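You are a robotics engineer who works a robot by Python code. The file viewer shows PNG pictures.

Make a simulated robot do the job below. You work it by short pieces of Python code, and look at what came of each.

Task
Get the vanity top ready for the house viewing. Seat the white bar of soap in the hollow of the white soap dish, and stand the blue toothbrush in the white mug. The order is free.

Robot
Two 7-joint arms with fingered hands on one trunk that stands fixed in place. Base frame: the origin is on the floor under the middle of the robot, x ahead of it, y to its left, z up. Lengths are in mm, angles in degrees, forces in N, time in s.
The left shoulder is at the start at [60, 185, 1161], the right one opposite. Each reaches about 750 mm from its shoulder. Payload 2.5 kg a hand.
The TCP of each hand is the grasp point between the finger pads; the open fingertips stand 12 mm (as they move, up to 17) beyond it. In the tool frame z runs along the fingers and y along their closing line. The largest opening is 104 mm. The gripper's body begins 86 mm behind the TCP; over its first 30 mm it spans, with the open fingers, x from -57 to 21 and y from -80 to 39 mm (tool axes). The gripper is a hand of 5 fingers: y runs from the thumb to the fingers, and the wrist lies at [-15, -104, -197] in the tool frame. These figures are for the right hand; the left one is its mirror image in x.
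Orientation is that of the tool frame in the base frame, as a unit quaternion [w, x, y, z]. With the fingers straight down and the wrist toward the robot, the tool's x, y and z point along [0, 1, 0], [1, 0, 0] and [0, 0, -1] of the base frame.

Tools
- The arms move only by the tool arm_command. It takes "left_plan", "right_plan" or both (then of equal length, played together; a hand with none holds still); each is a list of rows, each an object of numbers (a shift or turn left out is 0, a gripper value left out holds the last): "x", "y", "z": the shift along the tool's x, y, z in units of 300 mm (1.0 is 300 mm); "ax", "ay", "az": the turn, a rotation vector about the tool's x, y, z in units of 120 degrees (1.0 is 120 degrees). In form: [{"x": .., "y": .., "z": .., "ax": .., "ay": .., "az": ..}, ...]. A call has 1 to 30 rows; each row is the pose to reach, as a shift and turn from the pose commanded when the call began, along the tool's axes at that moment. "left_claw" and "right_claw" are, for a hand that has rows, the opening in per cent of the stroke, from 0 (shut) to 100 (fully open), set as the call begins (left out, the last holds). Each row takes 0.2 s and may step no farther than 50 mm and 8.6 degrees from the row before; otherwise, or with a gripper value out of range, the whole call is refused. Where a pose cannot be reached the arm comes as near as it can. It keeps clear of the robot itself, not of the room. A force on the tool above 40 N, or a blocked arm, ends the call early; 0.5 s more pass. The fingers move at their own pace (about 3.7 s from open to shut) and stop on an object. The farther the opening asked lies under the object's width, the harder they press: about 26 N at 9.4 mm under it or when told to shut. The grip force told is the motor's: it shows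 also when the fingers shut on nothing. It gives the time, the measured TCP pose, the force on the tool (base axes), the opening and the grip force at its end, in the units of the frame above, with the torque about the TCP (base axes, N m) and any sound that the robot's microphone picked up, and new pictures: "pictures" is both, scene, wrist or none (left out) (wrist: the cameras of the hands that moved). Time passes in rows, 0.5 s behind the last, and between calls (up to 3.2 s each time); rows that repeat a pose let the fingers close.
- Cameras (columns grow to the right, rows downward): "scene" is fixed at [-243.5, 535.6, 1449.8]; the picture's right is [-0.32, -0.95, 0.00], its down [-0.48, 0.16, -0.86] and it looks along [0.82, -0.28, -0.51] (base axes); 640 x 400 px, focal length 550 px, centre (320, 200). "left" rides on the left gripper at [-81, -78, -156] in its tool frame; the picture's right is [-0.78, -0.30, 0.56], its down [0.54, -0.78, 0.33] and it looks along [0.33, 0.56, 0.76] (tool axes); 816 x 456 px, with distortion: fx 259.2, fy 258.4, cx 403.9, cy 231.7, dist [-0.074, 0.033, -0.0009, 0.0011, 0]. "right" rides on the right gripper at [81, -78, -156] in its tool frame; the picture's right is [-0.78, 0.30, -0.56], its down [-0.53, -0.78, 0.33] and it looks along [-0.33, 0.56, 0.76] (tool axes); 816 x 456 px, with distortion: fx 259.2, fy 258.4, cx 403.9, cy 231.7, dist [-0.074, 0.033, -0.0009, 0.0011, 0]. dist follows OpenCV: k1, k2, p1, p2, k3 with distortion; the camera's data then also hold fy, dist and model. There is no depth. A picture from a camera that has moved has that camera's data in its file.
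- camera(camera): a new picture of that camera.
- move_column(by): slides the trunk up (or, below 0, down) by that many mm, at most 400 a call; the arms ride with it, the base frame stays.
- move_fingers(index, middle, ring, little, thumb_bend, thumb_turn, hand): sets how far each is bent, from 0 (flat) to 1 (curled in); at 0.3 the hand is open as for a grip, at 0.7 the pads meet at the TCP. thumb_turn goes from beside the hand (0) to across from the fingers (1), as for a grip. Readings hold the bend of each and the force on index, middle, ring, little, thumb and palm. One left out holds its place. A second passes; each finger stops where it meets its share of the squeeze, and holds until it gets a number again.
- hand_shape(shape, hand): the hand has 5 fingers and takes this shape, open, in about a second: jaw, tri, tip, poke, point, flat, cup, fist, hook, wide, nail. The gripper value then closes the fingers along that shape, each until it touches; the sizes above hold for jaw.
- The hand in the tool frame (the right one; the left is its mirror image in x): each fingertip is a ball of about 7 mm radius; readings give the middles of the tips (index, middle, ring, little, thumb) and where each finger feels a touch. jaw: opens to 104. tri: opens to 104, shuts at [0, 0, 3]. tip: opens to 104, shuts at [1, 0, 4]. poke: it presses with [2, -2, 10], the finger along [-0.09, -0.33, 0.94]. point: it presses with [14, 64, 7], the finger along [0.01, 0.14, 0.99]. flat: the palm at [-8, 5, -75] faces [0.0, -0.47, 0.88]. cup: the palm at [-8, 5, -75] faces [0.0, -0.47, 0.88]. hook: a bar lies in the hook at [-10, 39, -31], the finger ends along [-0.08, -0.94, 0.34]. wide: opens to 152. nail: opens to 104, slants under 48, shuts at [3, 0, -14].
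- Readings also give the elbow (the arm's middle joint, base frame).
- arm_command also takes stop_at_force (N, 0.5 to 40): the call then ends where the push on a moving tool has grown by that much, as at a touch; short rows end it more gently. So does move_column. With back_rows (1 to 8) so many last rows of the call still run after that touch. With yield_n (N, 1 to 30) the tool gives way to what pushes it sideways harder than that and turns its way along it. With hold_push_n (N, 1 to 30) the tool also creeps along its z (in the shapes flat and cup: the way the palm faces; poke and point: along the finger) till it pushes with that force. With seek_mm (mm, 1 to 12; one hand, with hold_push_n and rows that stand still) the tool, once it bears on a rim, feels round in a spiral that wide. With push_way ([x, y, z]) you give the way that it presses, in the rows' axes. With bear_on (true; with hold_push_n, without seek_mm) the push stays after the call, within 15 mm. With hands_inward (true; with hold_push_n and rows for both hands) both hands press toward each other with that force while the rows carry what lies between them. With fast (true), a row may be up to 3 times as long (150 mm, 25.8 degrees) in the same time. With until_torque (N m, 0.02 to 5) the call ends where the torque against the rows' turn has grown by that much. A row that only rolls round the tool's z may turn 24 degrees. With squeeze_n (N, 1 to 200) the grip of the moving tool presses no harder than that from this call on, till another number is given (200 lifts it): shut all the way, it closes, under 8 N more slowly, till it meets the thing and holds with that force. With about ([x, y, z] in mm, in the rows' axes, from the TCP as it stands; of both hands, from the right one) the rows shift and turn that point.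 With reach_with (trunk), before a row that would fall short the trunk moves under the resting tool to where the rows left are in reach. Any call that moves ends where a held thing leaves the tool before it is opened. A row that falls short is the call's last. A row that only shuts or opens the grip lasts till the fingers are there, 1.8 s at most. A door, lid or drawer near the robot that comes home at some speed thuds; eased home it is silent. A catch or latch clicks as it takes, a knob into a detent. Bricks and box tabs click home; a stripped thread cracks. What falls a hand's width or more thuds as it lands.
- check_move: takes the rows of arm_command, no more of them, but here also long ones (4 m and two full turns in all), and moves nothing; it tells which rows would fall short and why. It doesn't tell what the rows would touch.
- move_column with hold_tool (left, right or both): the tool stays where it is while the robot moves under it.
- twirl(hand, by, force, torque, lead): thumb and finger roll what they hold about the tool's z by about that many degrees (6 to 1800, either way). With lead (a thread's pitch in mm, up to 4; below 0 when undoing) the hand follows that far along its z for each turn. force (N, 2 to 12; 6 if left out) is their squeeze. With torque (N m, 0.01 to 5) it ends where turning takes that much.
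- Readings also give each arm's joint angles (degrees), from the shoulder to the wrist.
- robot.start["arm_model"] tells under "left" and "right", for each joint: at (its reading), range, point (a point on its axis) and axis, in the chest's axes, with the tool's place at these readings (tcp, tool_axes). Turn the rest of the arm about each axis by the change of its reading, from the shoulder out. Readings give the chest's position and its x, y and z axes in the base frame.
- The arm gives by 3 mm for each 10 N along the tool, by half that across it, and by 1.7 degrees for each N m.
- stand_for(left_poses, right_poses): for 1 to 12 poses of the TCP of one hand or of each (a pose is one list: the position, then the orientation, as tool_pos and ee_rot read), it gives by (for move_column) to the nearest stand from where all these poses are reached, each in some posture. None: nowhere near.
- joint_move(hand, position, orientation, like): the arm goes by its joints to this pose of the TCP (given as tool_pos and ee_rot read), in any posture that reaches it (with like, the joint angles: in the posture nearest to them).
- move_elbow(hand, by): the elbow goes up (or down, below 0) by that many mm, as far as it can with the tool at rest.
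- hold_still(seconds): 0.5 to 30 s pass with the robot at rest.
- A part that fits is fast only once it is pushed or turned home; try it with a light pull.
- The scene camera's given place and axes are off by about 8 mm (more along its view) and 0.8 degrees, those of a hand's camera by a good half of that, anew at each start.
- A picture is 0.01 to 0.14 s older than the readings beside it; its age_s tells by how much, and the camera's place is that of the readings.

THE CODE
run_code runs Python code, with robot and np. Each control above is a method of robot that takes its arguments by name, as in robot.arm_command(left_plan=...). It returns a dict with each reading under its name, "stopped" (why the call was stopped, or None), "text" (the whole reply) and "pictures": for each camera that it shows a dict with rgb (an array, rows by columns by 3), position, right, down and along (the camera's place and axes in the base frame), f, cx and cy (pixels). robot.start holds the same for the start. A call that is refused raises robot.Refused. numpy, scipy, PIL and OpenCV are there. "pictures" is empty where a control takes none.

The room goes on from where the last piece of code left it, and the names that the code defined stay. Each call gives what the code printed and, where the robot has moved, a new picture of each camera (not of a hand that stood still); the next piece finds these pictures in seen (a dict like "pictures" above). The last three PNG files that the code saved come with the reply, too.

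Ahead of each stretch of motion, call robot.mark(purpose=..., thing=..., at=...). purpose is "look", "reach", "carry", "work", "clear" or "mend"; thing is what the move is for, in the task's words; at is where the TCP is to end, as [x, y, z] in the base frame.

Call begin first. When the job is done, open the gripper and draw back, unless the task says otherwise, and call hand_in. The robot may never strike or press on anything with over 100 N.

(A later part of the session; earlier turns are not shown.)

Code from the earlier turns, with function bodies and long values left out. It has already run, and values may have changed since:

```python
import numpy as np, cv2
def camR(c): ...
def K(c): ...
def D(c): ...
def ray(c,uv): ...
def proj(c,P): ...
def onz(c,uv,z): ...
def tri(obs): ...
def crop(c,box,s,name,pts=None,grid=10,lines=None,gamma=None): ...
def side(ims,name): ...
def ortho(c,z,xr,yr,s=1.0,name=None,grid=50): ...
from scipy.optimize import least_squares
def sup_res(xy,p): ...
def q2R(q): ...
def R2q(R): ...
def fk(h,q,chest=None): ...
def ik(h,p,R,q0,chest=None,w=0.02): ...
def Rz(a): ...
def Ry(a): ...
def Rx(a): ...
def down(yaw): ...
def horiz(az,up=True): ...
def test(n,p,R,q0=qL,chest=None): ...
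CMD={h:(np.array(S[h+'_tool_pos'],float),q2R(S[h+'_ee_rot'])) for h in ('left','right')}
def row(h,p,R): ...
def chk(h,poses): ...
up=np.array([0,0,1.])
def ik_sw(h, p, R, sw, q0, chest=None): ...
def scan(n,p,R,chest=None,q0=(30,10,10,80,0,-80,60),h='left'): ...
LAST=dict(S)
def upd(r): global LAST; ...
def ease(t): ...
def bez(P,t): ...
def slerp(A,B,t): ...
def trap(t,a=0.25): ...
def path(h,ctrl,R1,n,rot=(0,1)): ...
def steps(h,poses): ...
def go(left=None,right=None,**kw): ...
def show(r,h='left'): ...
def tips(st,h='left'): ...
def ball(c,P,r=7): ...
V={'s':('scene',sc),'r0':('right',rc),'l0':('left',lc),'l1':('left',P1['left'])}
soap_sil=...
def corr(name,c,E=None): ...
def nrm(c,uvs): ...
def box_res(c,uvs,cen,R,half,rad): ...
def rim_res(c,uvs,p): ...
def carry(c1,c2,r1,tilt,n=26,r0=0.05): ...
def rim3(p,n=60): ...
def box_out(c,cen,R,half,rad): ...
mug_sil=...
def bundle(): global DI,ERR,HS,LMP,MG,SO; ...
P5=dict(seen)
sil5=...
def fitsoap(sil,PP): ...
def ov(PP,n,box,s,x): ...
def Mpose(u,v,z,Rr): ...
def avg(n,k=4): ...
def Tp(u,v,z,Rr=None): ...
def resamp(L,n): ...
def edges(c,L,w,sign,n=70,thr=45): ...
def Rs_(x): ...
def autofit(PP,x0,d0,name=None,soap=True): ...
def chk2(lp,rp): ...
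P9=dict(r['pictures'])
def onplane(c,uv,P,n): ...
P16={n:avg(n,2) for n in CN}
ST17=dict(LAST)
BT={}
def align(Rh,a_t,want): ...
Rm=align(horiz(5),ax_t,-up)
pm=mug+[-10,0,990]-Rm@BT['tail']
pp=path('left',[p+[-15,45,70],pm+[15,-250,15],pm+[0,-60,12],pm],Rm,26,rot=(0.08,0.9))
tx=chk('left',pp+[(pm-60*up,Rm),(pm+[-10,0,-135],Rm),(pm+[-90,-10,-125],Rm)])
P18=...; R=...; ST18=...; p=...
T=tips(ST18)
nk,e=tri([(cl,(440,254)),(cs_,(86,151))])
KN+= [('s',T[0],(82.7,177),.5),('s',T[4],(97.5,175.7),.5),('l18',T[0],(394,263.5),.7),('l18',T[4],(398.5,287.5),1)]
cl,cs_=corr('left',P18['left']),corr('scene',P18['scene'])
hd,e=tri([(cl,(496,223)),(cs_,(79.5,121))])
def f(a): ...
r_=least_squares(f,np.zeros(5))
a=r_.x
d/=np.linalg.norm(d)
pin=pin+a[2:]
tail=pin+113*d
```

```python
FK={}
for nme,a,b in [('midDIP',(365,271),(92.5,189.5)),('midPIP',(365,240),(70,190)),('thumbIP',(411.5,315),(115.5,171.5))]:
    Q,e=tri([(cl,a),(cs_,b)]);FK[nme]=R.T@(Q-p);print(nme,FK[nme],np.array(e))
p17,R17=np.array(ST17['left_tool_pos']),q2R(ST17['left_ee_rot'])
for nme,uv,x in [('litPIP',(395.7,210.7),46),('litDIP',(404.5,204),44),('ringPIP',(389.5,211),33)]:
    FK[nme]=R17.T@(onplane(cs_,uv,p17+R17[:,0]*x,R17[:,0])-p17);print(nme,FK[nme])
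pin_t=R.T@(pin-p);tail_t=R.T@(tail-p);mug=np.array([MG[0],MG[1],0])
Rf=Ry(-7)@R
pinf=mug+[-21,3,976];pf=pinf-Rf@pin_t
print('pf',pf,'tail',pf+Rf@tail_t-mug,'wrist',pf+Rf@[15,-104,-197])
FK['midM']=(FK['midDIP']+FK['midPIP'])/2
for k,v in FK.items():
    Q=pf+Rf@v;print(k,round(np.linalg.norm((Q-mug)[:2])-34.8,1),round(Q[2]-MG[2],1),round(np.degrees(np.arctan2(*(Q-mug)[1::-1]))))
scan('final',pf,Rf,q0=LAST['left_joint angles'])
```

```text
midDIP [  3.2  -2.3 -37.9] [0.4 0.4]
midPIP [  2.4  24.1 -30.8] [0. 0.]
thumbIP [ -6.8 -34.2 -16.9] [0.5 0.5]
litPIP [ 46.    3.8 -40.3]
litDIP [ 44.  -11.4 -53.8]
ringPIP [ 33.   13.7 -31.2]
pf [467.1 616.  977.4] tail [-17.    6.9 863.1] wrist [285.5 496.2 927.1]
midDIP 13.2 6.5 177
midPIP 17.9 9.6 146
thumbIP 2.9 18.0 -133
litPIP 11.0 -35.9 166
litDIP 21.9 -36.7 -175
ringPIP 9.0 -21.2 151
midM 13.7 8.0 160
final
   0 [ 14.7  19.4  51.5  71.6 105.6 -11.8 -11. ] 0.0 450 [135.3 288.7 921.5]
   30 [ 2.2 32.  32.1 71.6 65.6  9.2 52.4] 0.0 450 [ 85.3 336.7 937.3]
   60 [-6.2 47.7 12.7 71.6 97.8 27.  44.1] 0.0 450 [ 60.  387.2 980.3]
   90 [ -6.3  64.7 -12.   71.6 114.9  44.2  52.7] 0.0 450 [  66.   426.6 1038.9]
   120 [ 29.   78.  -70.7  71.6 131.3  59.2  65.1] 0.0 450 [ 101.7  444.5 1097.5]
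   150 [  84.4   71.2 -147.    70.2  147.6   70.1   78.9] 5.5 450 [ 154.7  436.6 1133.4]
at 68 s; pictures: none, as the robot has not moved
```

```python
p,R=CMD['left']
Rf=Rx(-4)@Ry(-5.5)@R
pinf=mug+[-22.5,8,973];pf=pinf-Rf@pin_t
print('tail',pf+Rf@tail_t-mug,'wrist',pf+Rf@[15,-104,-197])
for k,v in FK.items():
    Q=pf+Rf@v;print(k,round(np.linalg.norm((Q-mug)[:2])-34.8,1),round(Q[2]-MG[2],1))
def at(z):
    s=ease(float(np.clip((pin[2]-z)/(pin[2]-1030),0,1)));Rr=slerp(R,Rf,s);P=pin+(pinf-pin)*s;P[2]=z;return (P-Rr@pin_t,Rr)
p1=[at(z) for z in (1101,1092,1079,1065,1051,1039,1030,1026)]
p2=[at(z) for z in list(np.arange(1022,980,-4.))+[979,976,973]]
for a,b in p1: print(a+b@tail_t-mug)
tx=chk('left',p1+p2+[(pf+[-80,-10,15],Rf)]);print(tx[:150])
if tx.startswith('every'):
    robot.mark(purpose='carry',thing='blue toothbrush',at=pf.tolist())
    r=go(left=p1)
    if r['stopped'] is None: r=go(left=p2,stop_at_force=2)
    P19={n:avg(n,2) for n in ('left','scene')};ST19=dict(LAST)
    mr=rim3([MG[0],MG[1],0,MG[3],MG[3],2,MG[2]]);cl,cs_=corr('left',P19['left']),corr('scene',P19['scene'])
    side([crop(cl,(260,185,520,400),4,None,lines=[proj(cl,mr)],grid=20),crop(cs_,(60,180,190,350),5,None,lines=[proj(cs_,mr)],grid=20)],'a.png')
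```

```text
tail [-21.5   4.  860.1] wrist [282.8 498.4 936.7]
midDIP 15.3 4.2
midPIP 21.9 5.3
thumbIP 0.2 17.3
litPIP 14.1 -38.7
litDIP 24.6 -38.1
ringPIP 12.4 -24.9
midM 17.0 4.7
[-13.9   4.1 988.5]
[-14.4   4.1 979.4]
[-15.9   4.  966.2]
[-18.    4.  952.1]
[-20.   4. 938.]
[-21.2   4.  926.1]
[-21.5   4.  917.1]
[-21.5   4.  913.1]
every row is in reach
left fingertips at the last pose, as now bent (base frame): [[371.0, 619.0, 989.0], [329.0, 605.0, 972.0], [326.0, 603.0, 954.0]
stopped None t 70.0
left_tool_pos: [466.3, 623.2, 1023.5]
left_ee_rot: [0.749, -0.035, 0.66, 0.028]
left_force: [-0.1, -0.8, 0.1]
left_moment: [0.01, -0.02, -0.02]
left_finger_gap: 5.1
left_finger_force: 6.3
left_shape: nail
left_bend: [0.75, 1.0, 1.0, 1.0, 0.5, 1.0]
left_finger forces: [5.6, 0.0, 0.1, 0.0, 5.2, 0.0]
left_fingertips: [[-3.9, 7.3, -14.5], [8.5, -3.0, -59.6], [25.0, -3.8, -64.8], [36.8, -5.7, -71.0], [-3.5, -13.7, -14.6]]
left_touch: [[-0.4, 1.2, -9.8], -, -, -, [-2.9, -8.3, -10.8]]
left_joint angles: [6.3, 28.5, 42.5, 82.3, 18.9, -11.0, 92.9]
left_elbow: [99.3, 325.6, 935.8]
left joints allow a turn about the tool's z of: [70.0, -130.0]
trunk travel left (down, up): [-717.0, 133.0]
chest position: [2.8, 1.4, 1162.0]
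stopped None t 73.3
left_tool_pos: [465.6, 619.3, 976.2]
left_ee_rot: [0.748, -0.042, 0.662, 0.028]
left_force: [-0.1, 0.9, -0.4]
left_moment: [0.03, -0.01, -0.01]
left_finger_gap: 5.1
left_finger_force: 6.2
left_shape: nail
left_bend: [0.75, 1.0, 1.0, 1.0, 0.5, 1.0]
left_finger forces: [5.5, 0.0, 0.0, 0.0, 4.8, 0.0]
left_fingertips: [[-3.9, 7.3, -14.5], [8.5, -3.0, -59.6], [25.0, -3.8, -64.8], [36.8, -5.7, -71.0], [-3.5, -13.7, -14.6]]
left_touch: [[-0.1, 1.9, -9.1], -, -, -, [-1.5, -7.1, -10.5]]
left_joint angles: [5.5, 26.2, 40.7, 75.5, 19.2, -2.4, 92.0]
left_elbow: [94.7, 315.1, 928.4]
left joints allow a turn about the tool's z of: [50.0, -130.0]
trunk travel left (down, up): [-717.0, 133.0]
chest position: [2.8, 1.3, 1162.0]
at 73 s; pictures: scene, left, a.png
```

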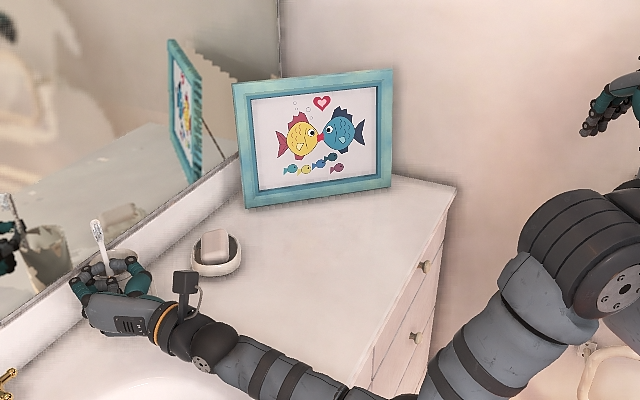

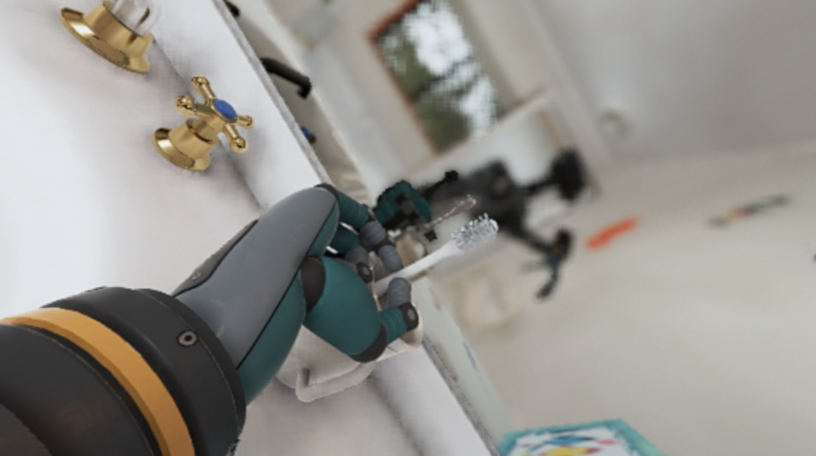

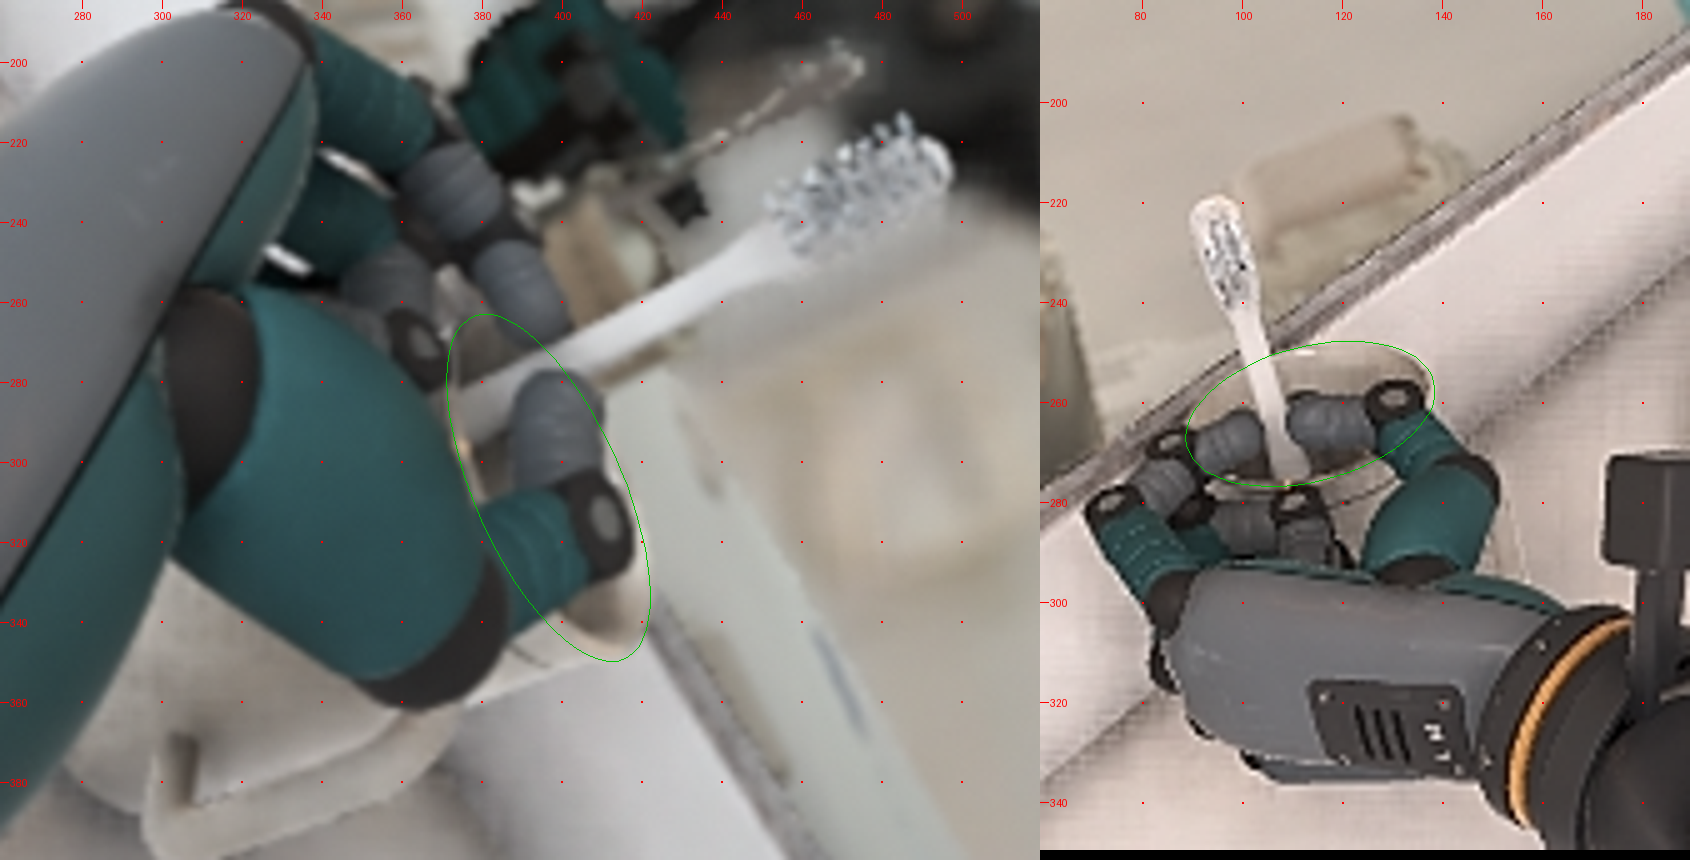

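```python
p,R=CMD['left'];bk=-R[:,2]*[1,1,0];bk/=np.linalg.norm(bk)
pp=[(p+b*bk+u*up+[0,y,0],R) for b,u,y in [(0.3,0,0),(1.5,0,0),(4,.5,0),(8,1.5,0),(14,3,0),(23,5,0),(37,8,0),(57,15,-3),(82,28,-12),(105,46,-28),(122,64,-46),(131,76,-58),(134,80,-62)]]
tx=chk('left',pp);print(tx[:150],pp[-1][0])
if tx.startswith('every'):
    robot.mark(purpose='clear',thing='blue toothbrush',at=pp[-1][0].tolist())
    r=go(left=pp,left_claw=42)
    P20={n:avg(n,2) for n in ('left','scene')}
    cl,cs_=corr('left',P20['left']),corr('scene',P20['scene'])
    side([crop(cl,(280,185,560,456),3,None,lines=[proj(cl,mr)],grid=20),crop(cs_,(60,190,260,350),5,None,lines=[proj(cs_,mr),proj(cs_,rim3(DI))],grid=20)],'a.png')
```

```text
every row is in reach
left fingertips at the last pose, as now bent (base frame): [[317.0, 550.0, 1057.0], [275.0, 536.0, 1040.0], [272.0, 534.0, 1023 [ 332.3  543.8 1056.2]
stopped None t 78.0
left_tool_pos: [332.5, 543.7, 1054.9]
left_ee_rot: [0.748, -0.042, 0.662, 0.028]
left_force: [0.2, 0.0, -0.1]
left_moment: [0.0, -0.01, -0.02]
left_finger_gap: 43.1
left_finger_force: 0.0
left_shape: nail
left_bend: [0.62, 0.93, 0.95, 0.96, 0.41, 1.0]
left_finger forces: [0.1, 0.0, 0.0, 0.0, 0.0, 0.0]
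left_fingertips: [[-1.1, 29.0, -14.2], [8.2, -4.1, -47.0], [25.1, -7.2, -55.4], [35.4, -8.0, -61.9], [-0.9, -30.4, -14.7]]
left_joint angles: [-20.6, 12.5, 57.3, 122.2, 22.8, -23.4, 99.4]
left_elbow: [-23.3, 260.5, 914.3]
left joints allow a turn about the tool's z of: [360.0, -130.0]
trunk travel left (down, up): [-717.0, 133.0]
chest position: [1.3, 1.1, 1161.7]
at 78 s; pictures: scene, left, a.png
```

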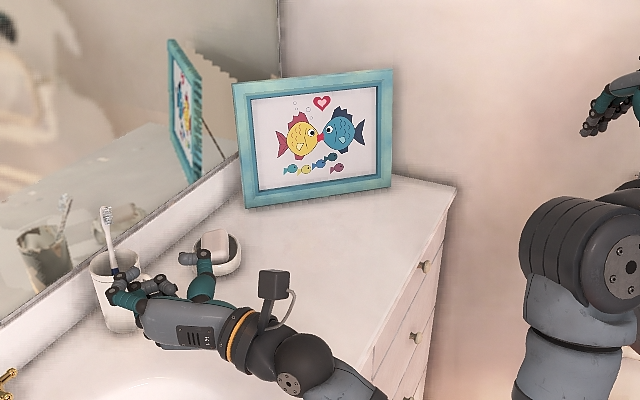

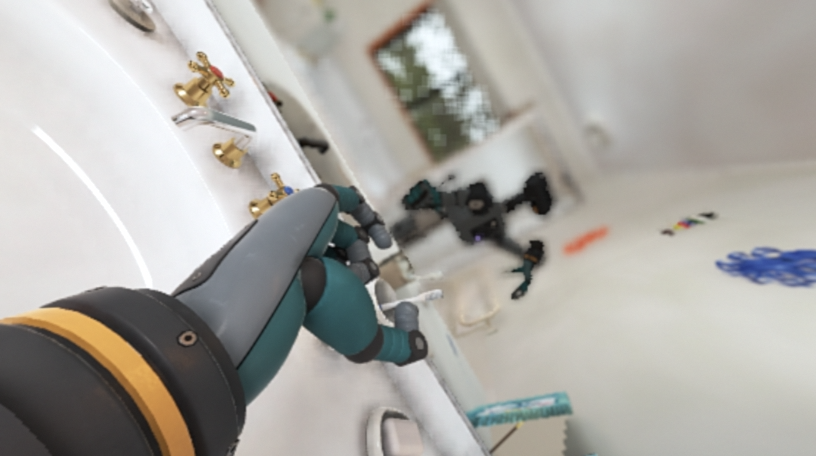

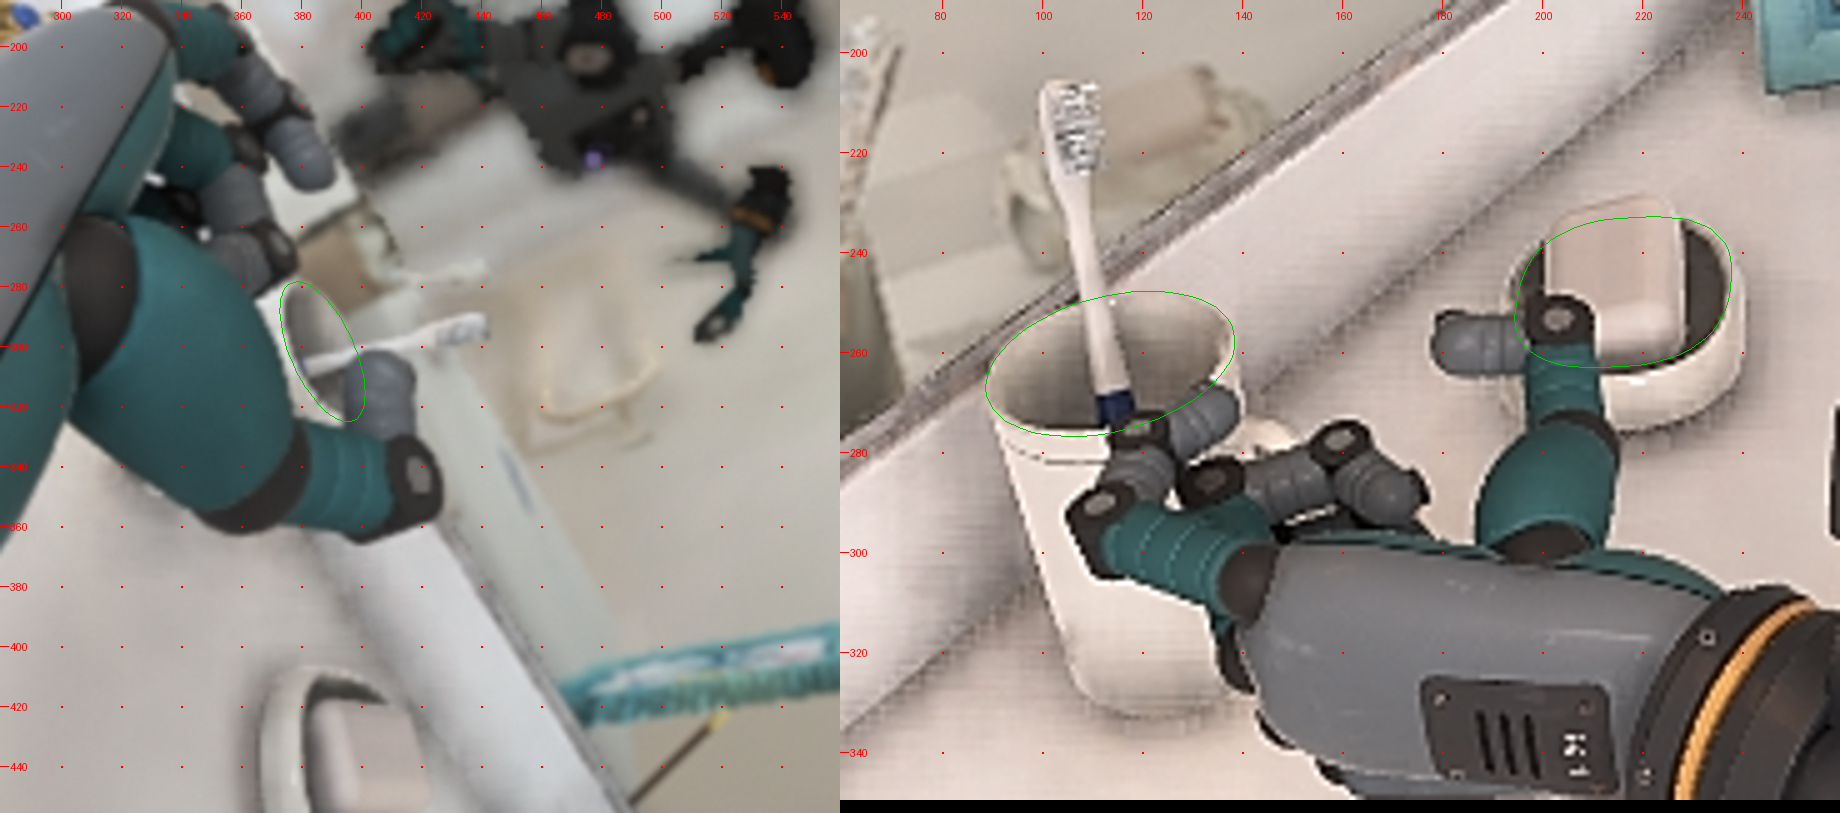

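```python
hd,e=tri([(cl,(442,293)),(cs_,(103,206))]);print('head',hd,e)
nk,e=tri([(cl,(381,306.5)),(cs_,(114,267))]);print('neck',nk,e,'lean',np.degrees(np.arccos((hd-nk)[2]/np.linalg.norm(hd-nk))))
dn=DI.copy();dn[:3]=[584.5,450,-13]
ims=[]
for PP in (P16,P20,P9):
    c=corr('left',PP['left']);L=proj(c,rim3(dn));lo=(L.min(0)-20).astype(int);hi=(L.max(0)+22).astype(int)
    x=np.array([584.3,450.5,877,-12,0,0])
    ims.append(crop(c,(*lo,*hi),int(620/(hi[0]-lo[0])),None,lines=[L,box_out(c,x[:3],Rs_(x),SO[4:7],SO[7])],grid=0,gamma=1))
side(ims,'a.png')
c=corr('scene',P19['scene']);c2=corr('right',P9['right'])
side([crop(c,(180,215,255,290),8,None,lines=[proj(c,rim3(dn)),box_out(c,x[:3],Rs_(x),SO[4:7],SO[7])],grid=0,gamma=1),crop(c2,(0,0,170,110),6,None,lines=[proj(c2,rim3(dn)),box_out(c2,x[:3],Rs_(x),SO[4:7],SO[7])],grid=0,gamma=1)],'b.png')
```

```text
head [ 536.3  609.5 1024.6] [0.00712364612028737, 0.007123646120366707]
neck [491.5 610.9 942.7] [0.5421167675624711, 0.5421167675624926] lean 28.67147622873417
at 78 s; pictures: a.png, b.png
```

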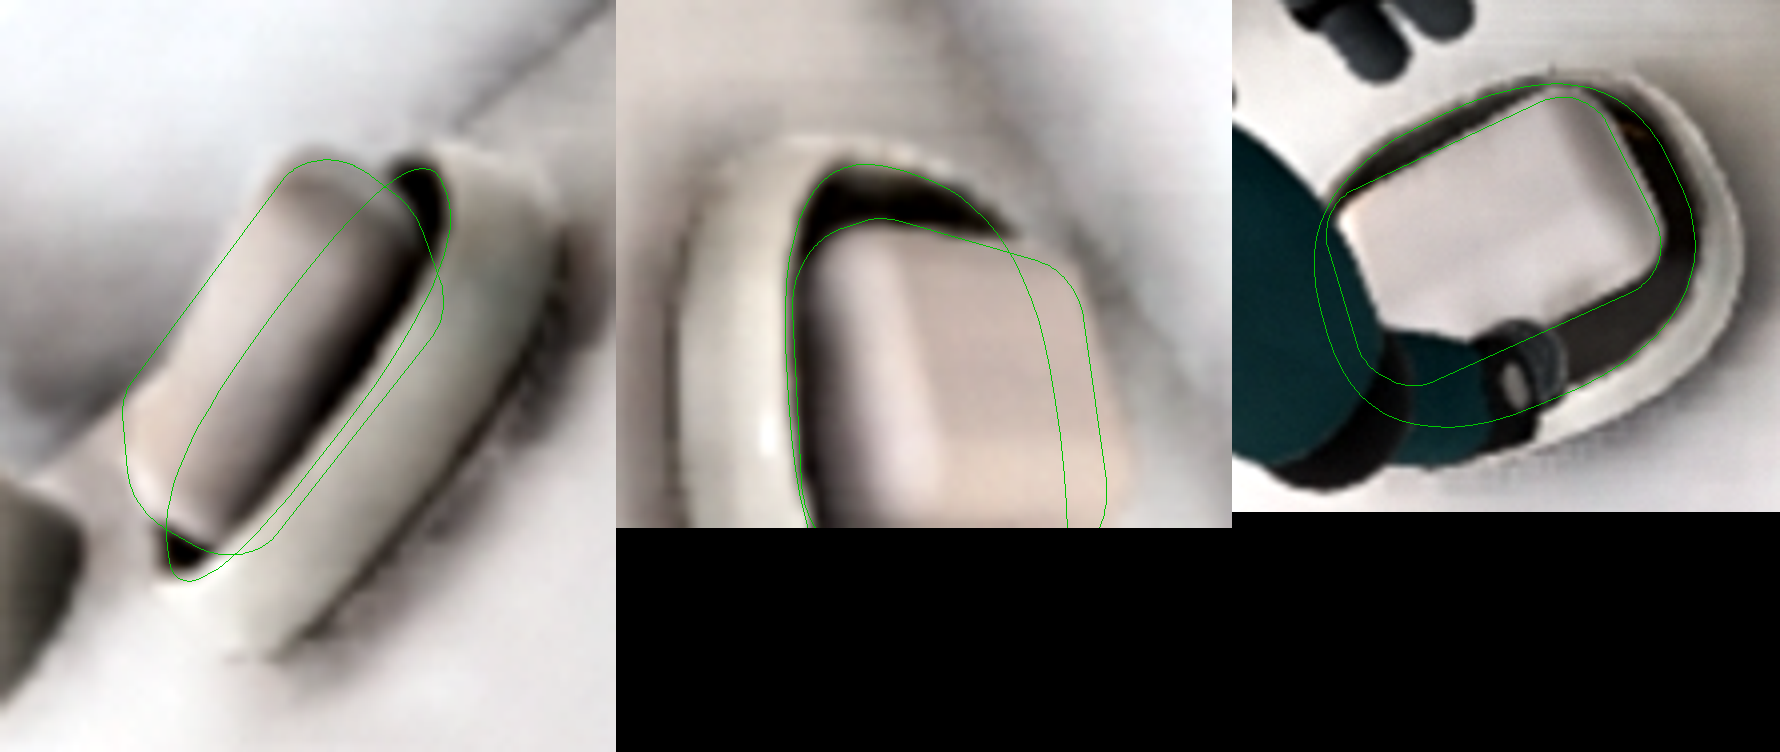

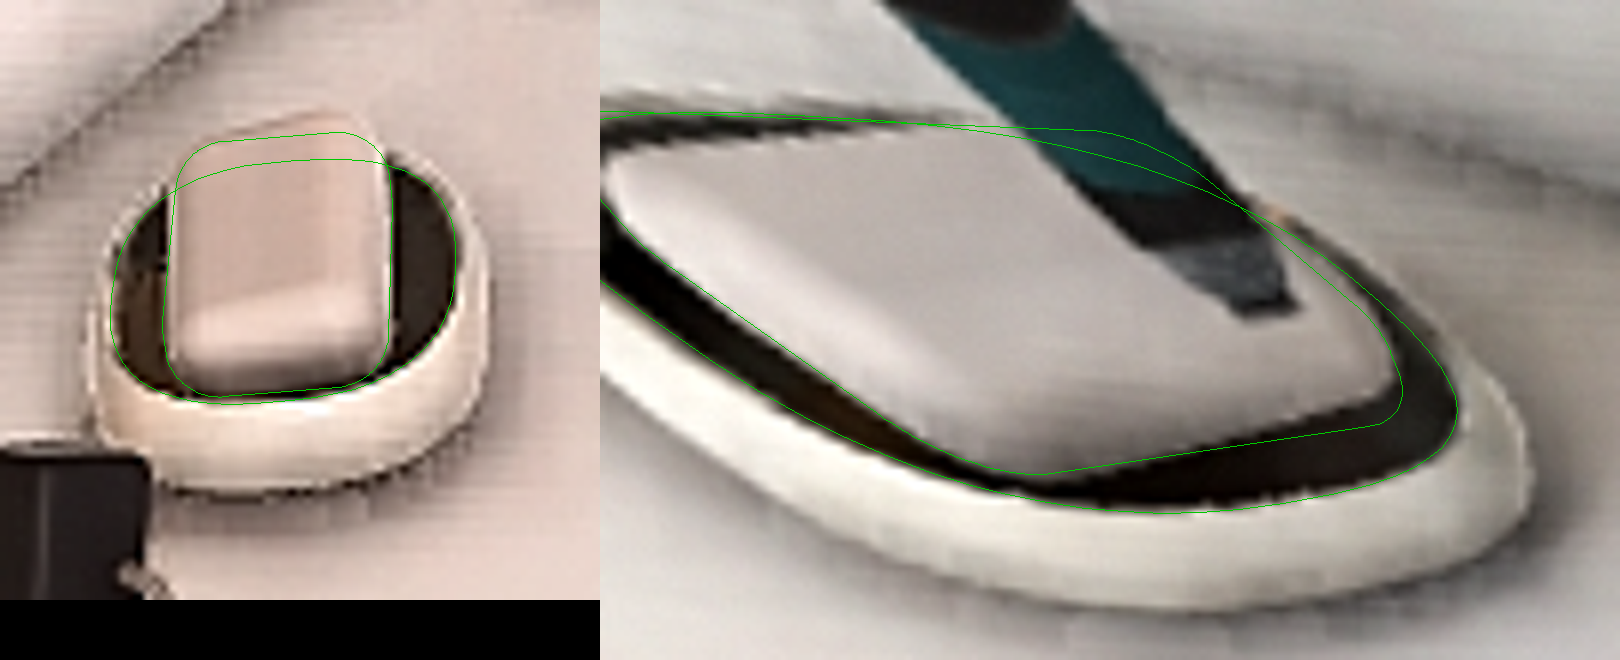

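```python
side([crop(P16['left'],(240,85,315,165),11,None,gamma=1,grid=5),crop(P20['left'],(360,400,435,456),12,None,gamma=1.5,grid=5)],'a.png')
side([crop(P19['scene'],(190,220,245,275),14,None,gamma=1.8,grid=5),crop(P9['left'],(355,225,490,350),7,None,gamma=1,grid=5)],'b.png')
crop(P9['right'],(0,5,160,105),9,'c.png',gamma=0.7,grid=5)
```

```text
at 78 s; pictures: a.png, b.png, c.png
```

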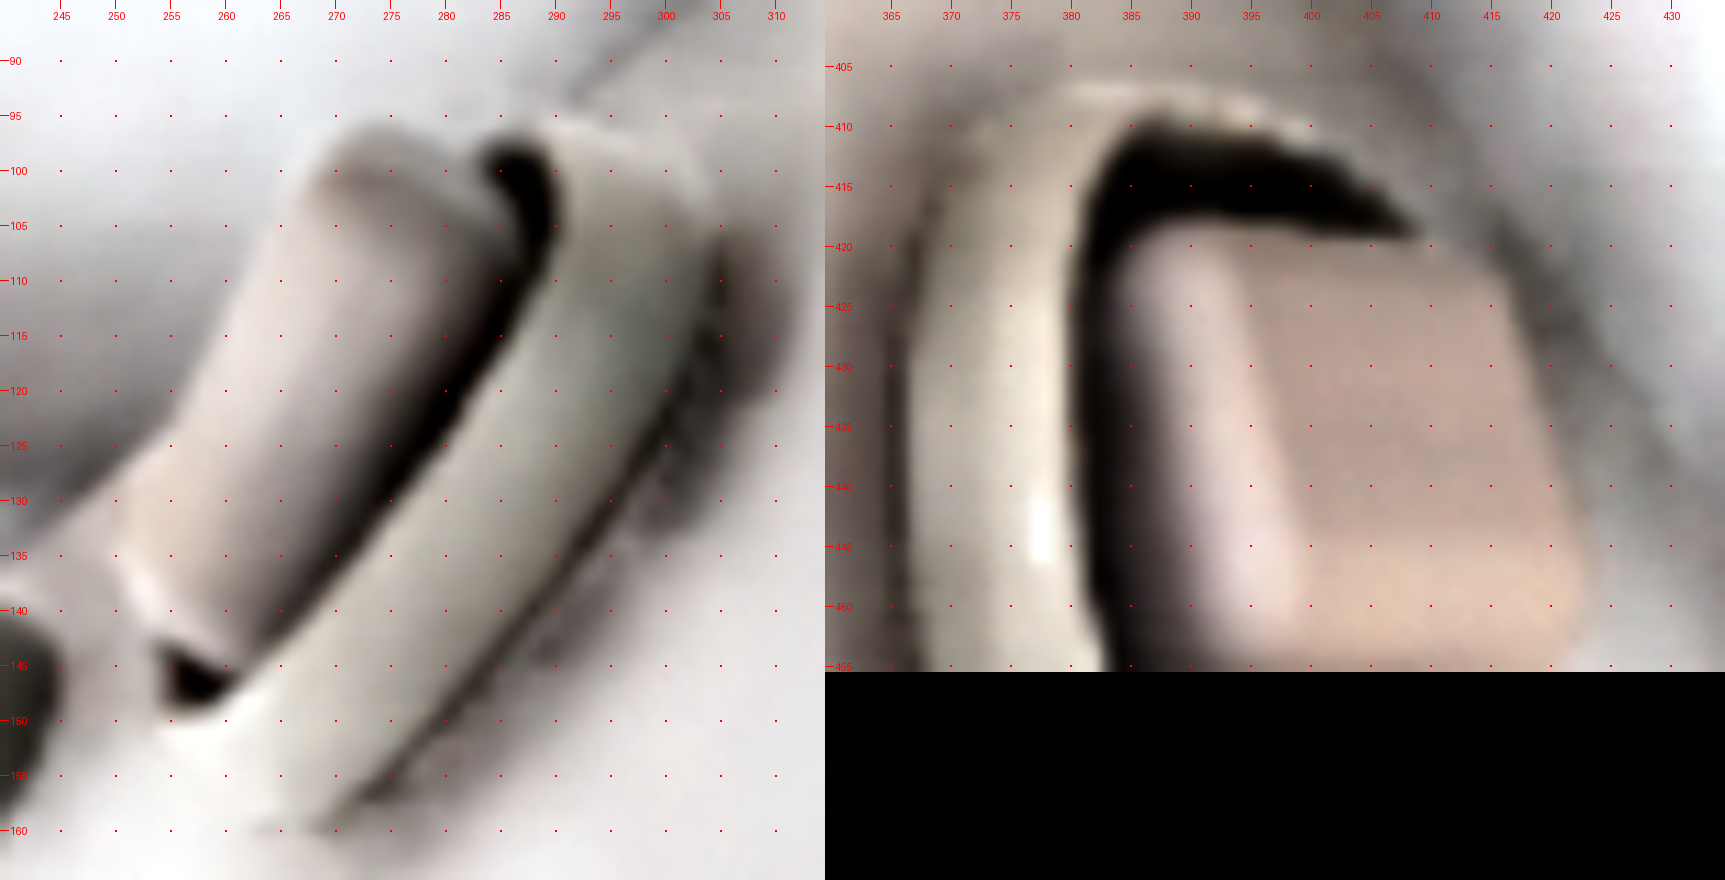

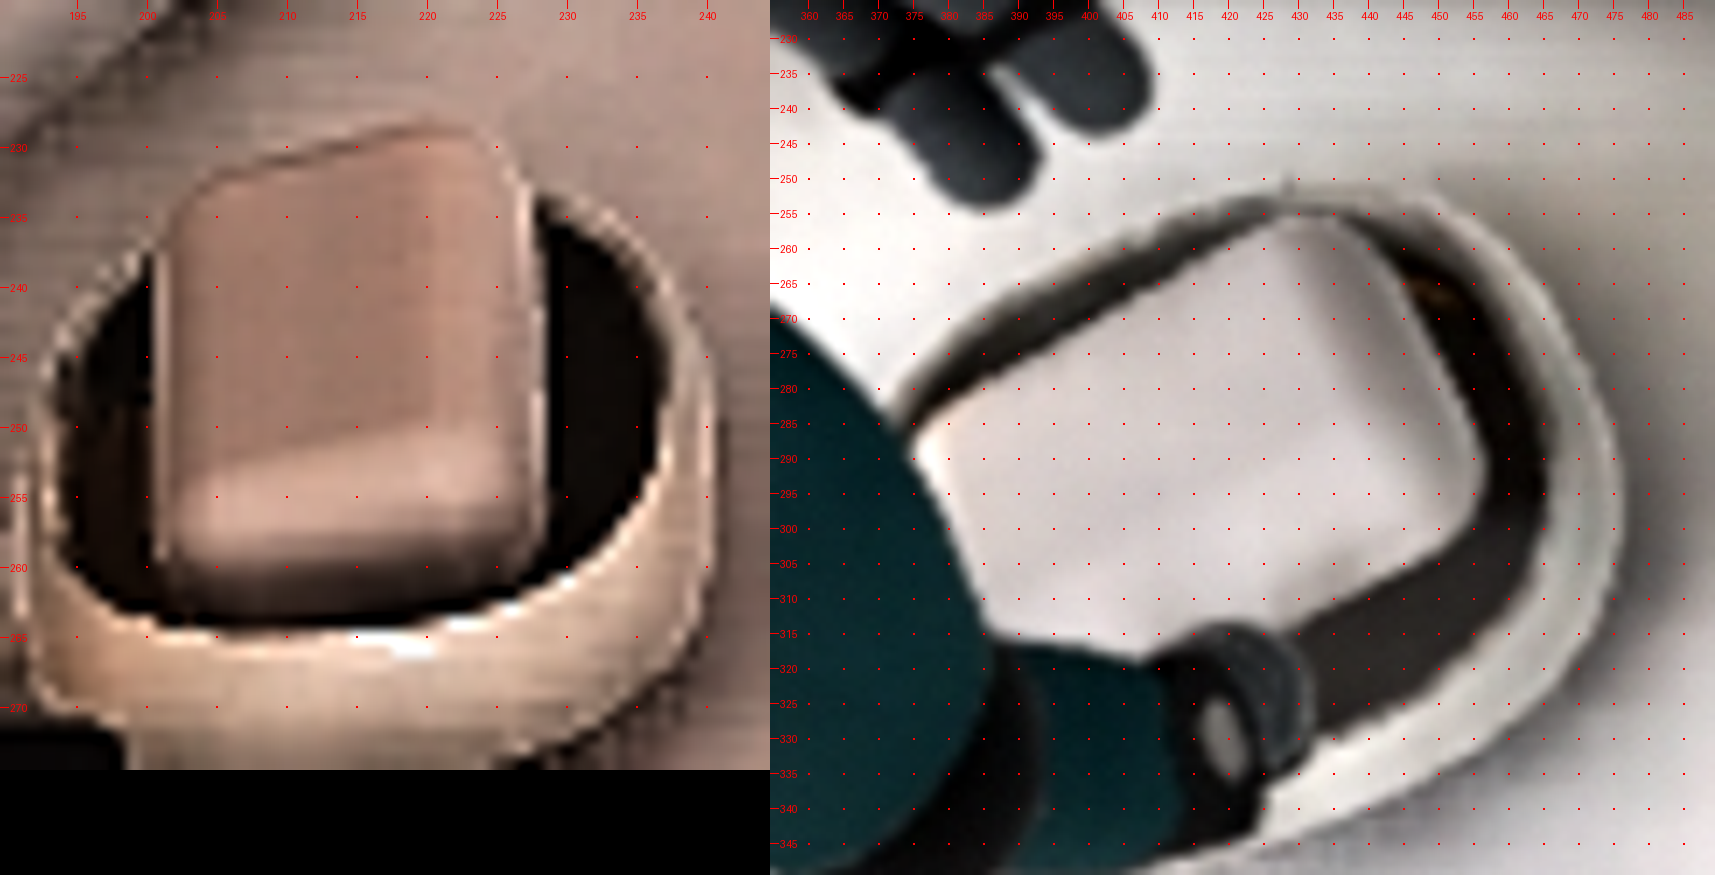

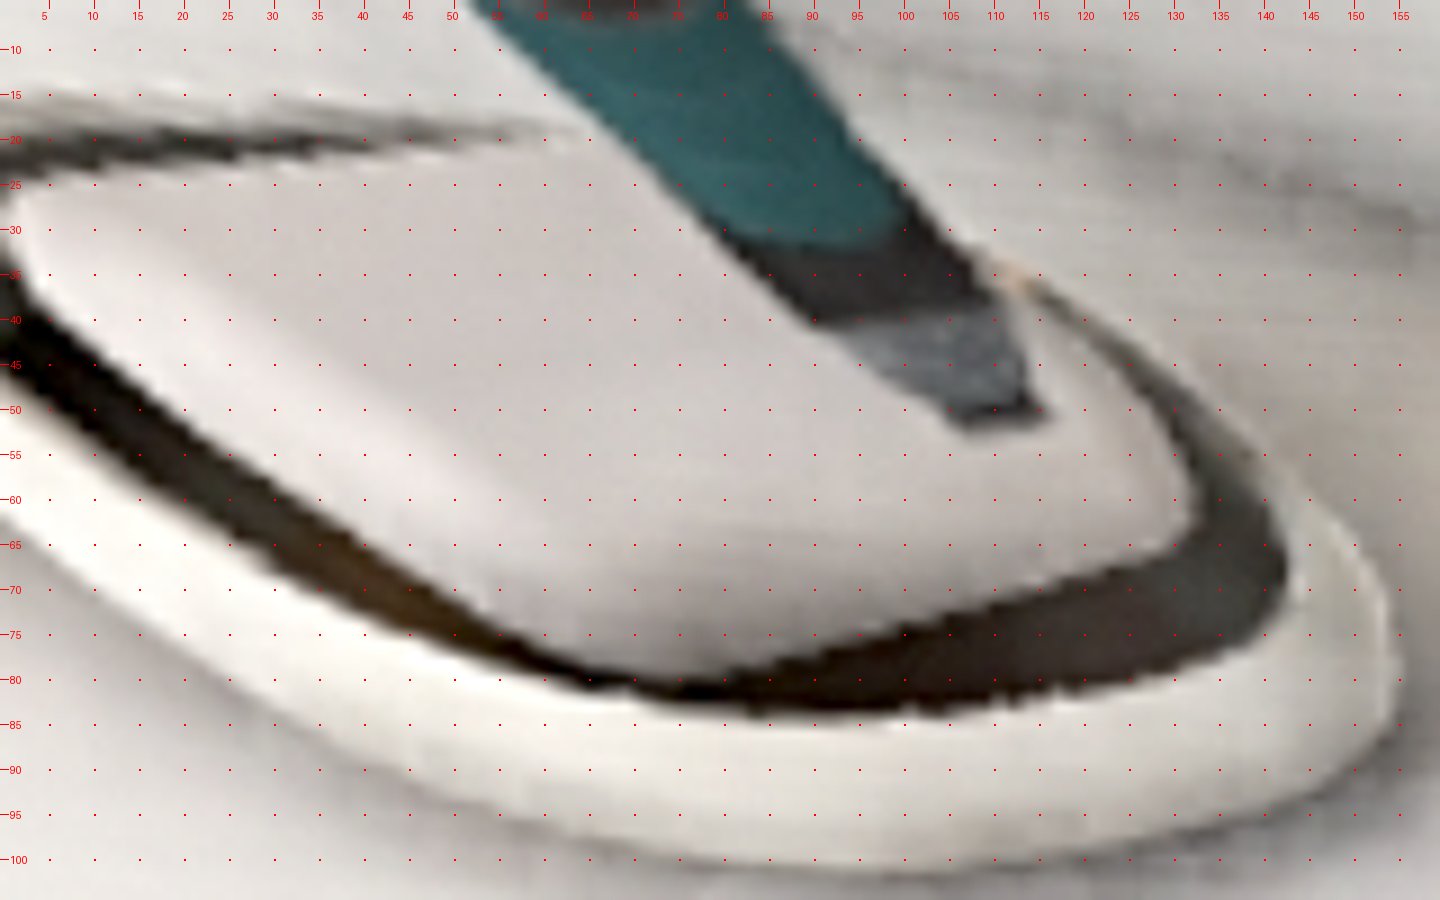

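```python
OB=[('left',P16,[(250.5,136),(256,122.5),(260,115.5),(264.5,107),(268.5,100),(273.5,95.8),(279,97.5),(284,101.5),(286.7,106),(255,142.5),(260,145.5)]),
('left',P20,[(386,418.5),(392,418),(400,418.8),(408,419.5),(415,422),(418,429),(421,438),(423.3,447),(422.5,453)]),
('scene',P19,[(204.5,232.8),(210,231.2),(215,229.7),(220,228.6),(224,229.5),(227.3,234),(228.2,244),(228.5,254),(200.7,240),(200.6,250),(200.7,258)]),
('left',P9,[(374,288),(378,283),(390,276.3),(405,267.5),(420,258.7),(430,255.3),(438,257),(445,265),(451,276),(457,290),(455,298),(448,303.5),(432,312),(379,299)]),
('right',P9,[(4,24.7),(20,23),(40,21.2),(55,20.3),(116,39),(125,48),(132,59),(130,65),(120,68.3),(100,74),(80,79),(68,79),(55,74),(40,65),(20,52),(5,40)])]
def f(x): return np.concatenate([box_res(corr(n,PP[n]),u,x[:3],Rs_(x),SO[4:7],SO[7]) for n,PP,u in OB])
r_=least_squares(f,[584,450,877,-12,-3,-3],loss='soft_l1');XF=r_.x;print(XF,np.sqrt(np.diag(np.linalg.inv(r_.jac.T@r_.jac))),np.std(r_.fun))
def f2(x): return np.concatenate([box_res(corr(n,PP[n]),u,x[:3],Rs_(x),x[6:9],x[9]) for n,PP,u in OB]+[box_res(corr(*V[v]),u,x[10:13],Rs_(x[10:16]),x[6:9],x[9]) for v,u in soap_sil.items()])
r2=least_squares(f2,np.r_[XF,SO[4:8],SO[:4],.1,.1],loss='soft_l1');print(r2.x,np.std(r2.fun))
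X5b=fitsoap(sil5,P5)
for X in (X5b,XF):
    print([(nm,round((X[:3]+Rs_(X)@(SO[4:7]*sg_))[2]-(SO[2]-SO[6]),1)) for nm,sg_ in dict(FL=[1,1,-1],FR=[1,-1,-1],NL=[-1,1,-1],NR=[-1,-1,-1]).items()])
_,dF=autofit({'left':P9['left'],'right':P9['right'],'scene':P19['scene']},XF,dn)
```

```text
[585.3 450.8 877.5 -10.1  -7.2  -8.4] [0.3 0.3 0.4 0.9 1.1 1.6] 0.7844369193775583
[585.2 450.9 877.3  -9.9  -6.8  -9.   36.9  23.9  14.5  11.4 382.5 254.
 862.8  10.8   1.1   0.4] 0.6556573743176446
[587.6 446.4 878.  -15.   -9.1  -1. ] [0.3 0.3 0.6 1.  1.5 2.5] 0.8738469506014059
[('FL', np.float64(20.6)), ('FR', np.float64(21.4)), ('NL', np.float64(9.0)), ('NR', np.float64(9.8))]
[('FL', np.float64(15.9)), ('FR', np.float64(22.9)), ('NL', np.float64(6.7)), ('NR', np.float64(13.7))]
soap [584.8 450.6 877.8 -10.6  -8.7  -6.5] dish [584.6 449.6 -12.8] rel [0.  1.  5.1]
at 78 s; pictures: none, as the robot has not moved
```

```python
cS=XF[:3]+[0,0,1.8];RS=Rs_(XF)
Rg=Rz(XF[3])@Ry(XF[4])@Rx(-5)@down(90)@Ry(-7)
pg=cS+RS@[0,0,8.5]-Rg@[0,-1,3.5];print(pg)
p,R=CMD['left'];pre=pg+22*up
pp=path('left',[p+[70,-70,0],pre+[-60,-15,70],pre],Rg,20,rot=(0,0.9));print(steps('left',pp))
Rl=Rz(XF[3])@RS.T@Rg
tx=chk('left',pp+[(pg,Rg),(pg+[-4,4,-9],Rl),(pg+[-20,-5,50],Rl)]);print(tx[:200])
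hb=np.array([[x,y,z] for x in(-24,58) for y in(-68,74) for z in(-129,17)])
print(min(np.linalg.norm((a+hb@b.T-mug)[:,:2],axis=1).min() for a,b in pp))
if tx.startswith('every') and steps('left',pp)[1]<8.6:
    robot.mark(purpose='mend',thing='white bar of soap',at=pg.tolist())
    upd(robot.hand_shape(shape='tri',hand='left'))
    r=go(left=pp,left_claw=55)
    P21={n:avg(n,2) for n in ('left','scene')}
    c=corr('left',P21['left']);c2=corr('scene',P21['scene'])
    side([crop(c,(345,200,500,365),5,None,lines=[proj(c,rim3(dF)),box_out(c,XF[:3],RS,SO[4:7],SO[7])],grid=0,gamma=.8),crop(c2,(160,190,260,290),8,None,lines=[proj(c2,rim3(dF)),box_out(c2,XF[:3],RS,SO[4:7],SO[7])],grid=0,gamma=.8)],'a.png')
```

```text
[583.9 453.6 890.9]
(np.float64(22.364576659201457), np.float64(5.553999569676002))
every row is in reach
left fingertips at the last pose, as now bent (base frame): [[568.0, 478.0, 957.0], [549.0, 445.0, 986.0], [531.0, 445.0, 992.0], [519.0, 446.0, 998.0], [557.0, 420.0, 954.0]]
58.564658231371034
stopped None t 83.9
left_tool_pos: [582.8, 454.5, 913.4]
left_ee_rot: [0.12, 0.089, 0.987, -0.051]
left_force: [-0.5, 0.7, 0.3]
left_moment: [-0.04, 0.0, 0.04]
left_finger_gap: 57.6
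left_finger_force: 0.0
left_shape: tri
left_bend: [0.48, 0.48, 0.95, 0.96, 0.48, 1.0]
left_finger forces: [0.1, 0.0, 0.1, 0.0, 0.0, 0.0]
left_fingertips: [[-9.5, 36.4, 3.7], [9.2, 36.5, 3.9], [24.3, -7.4, -55.7], [36.7, -9.7, -62.3], [0.0, -37.6, 3.0]]
left_joint angles: [56.2, 36.8, -21.9, 55.3, 12.5, -84.1, 76.3]
left_elbow: [255.3, 339.5, 1052.6]
left joints allow a turn about the tool's z of: [100.0, -20.0]
trunk travel left (down, up): [-717.0, 133.0]
chest position: [5.0, 1.3, 1162.1]
at 84 s; pictures: scene, left, a.png
```

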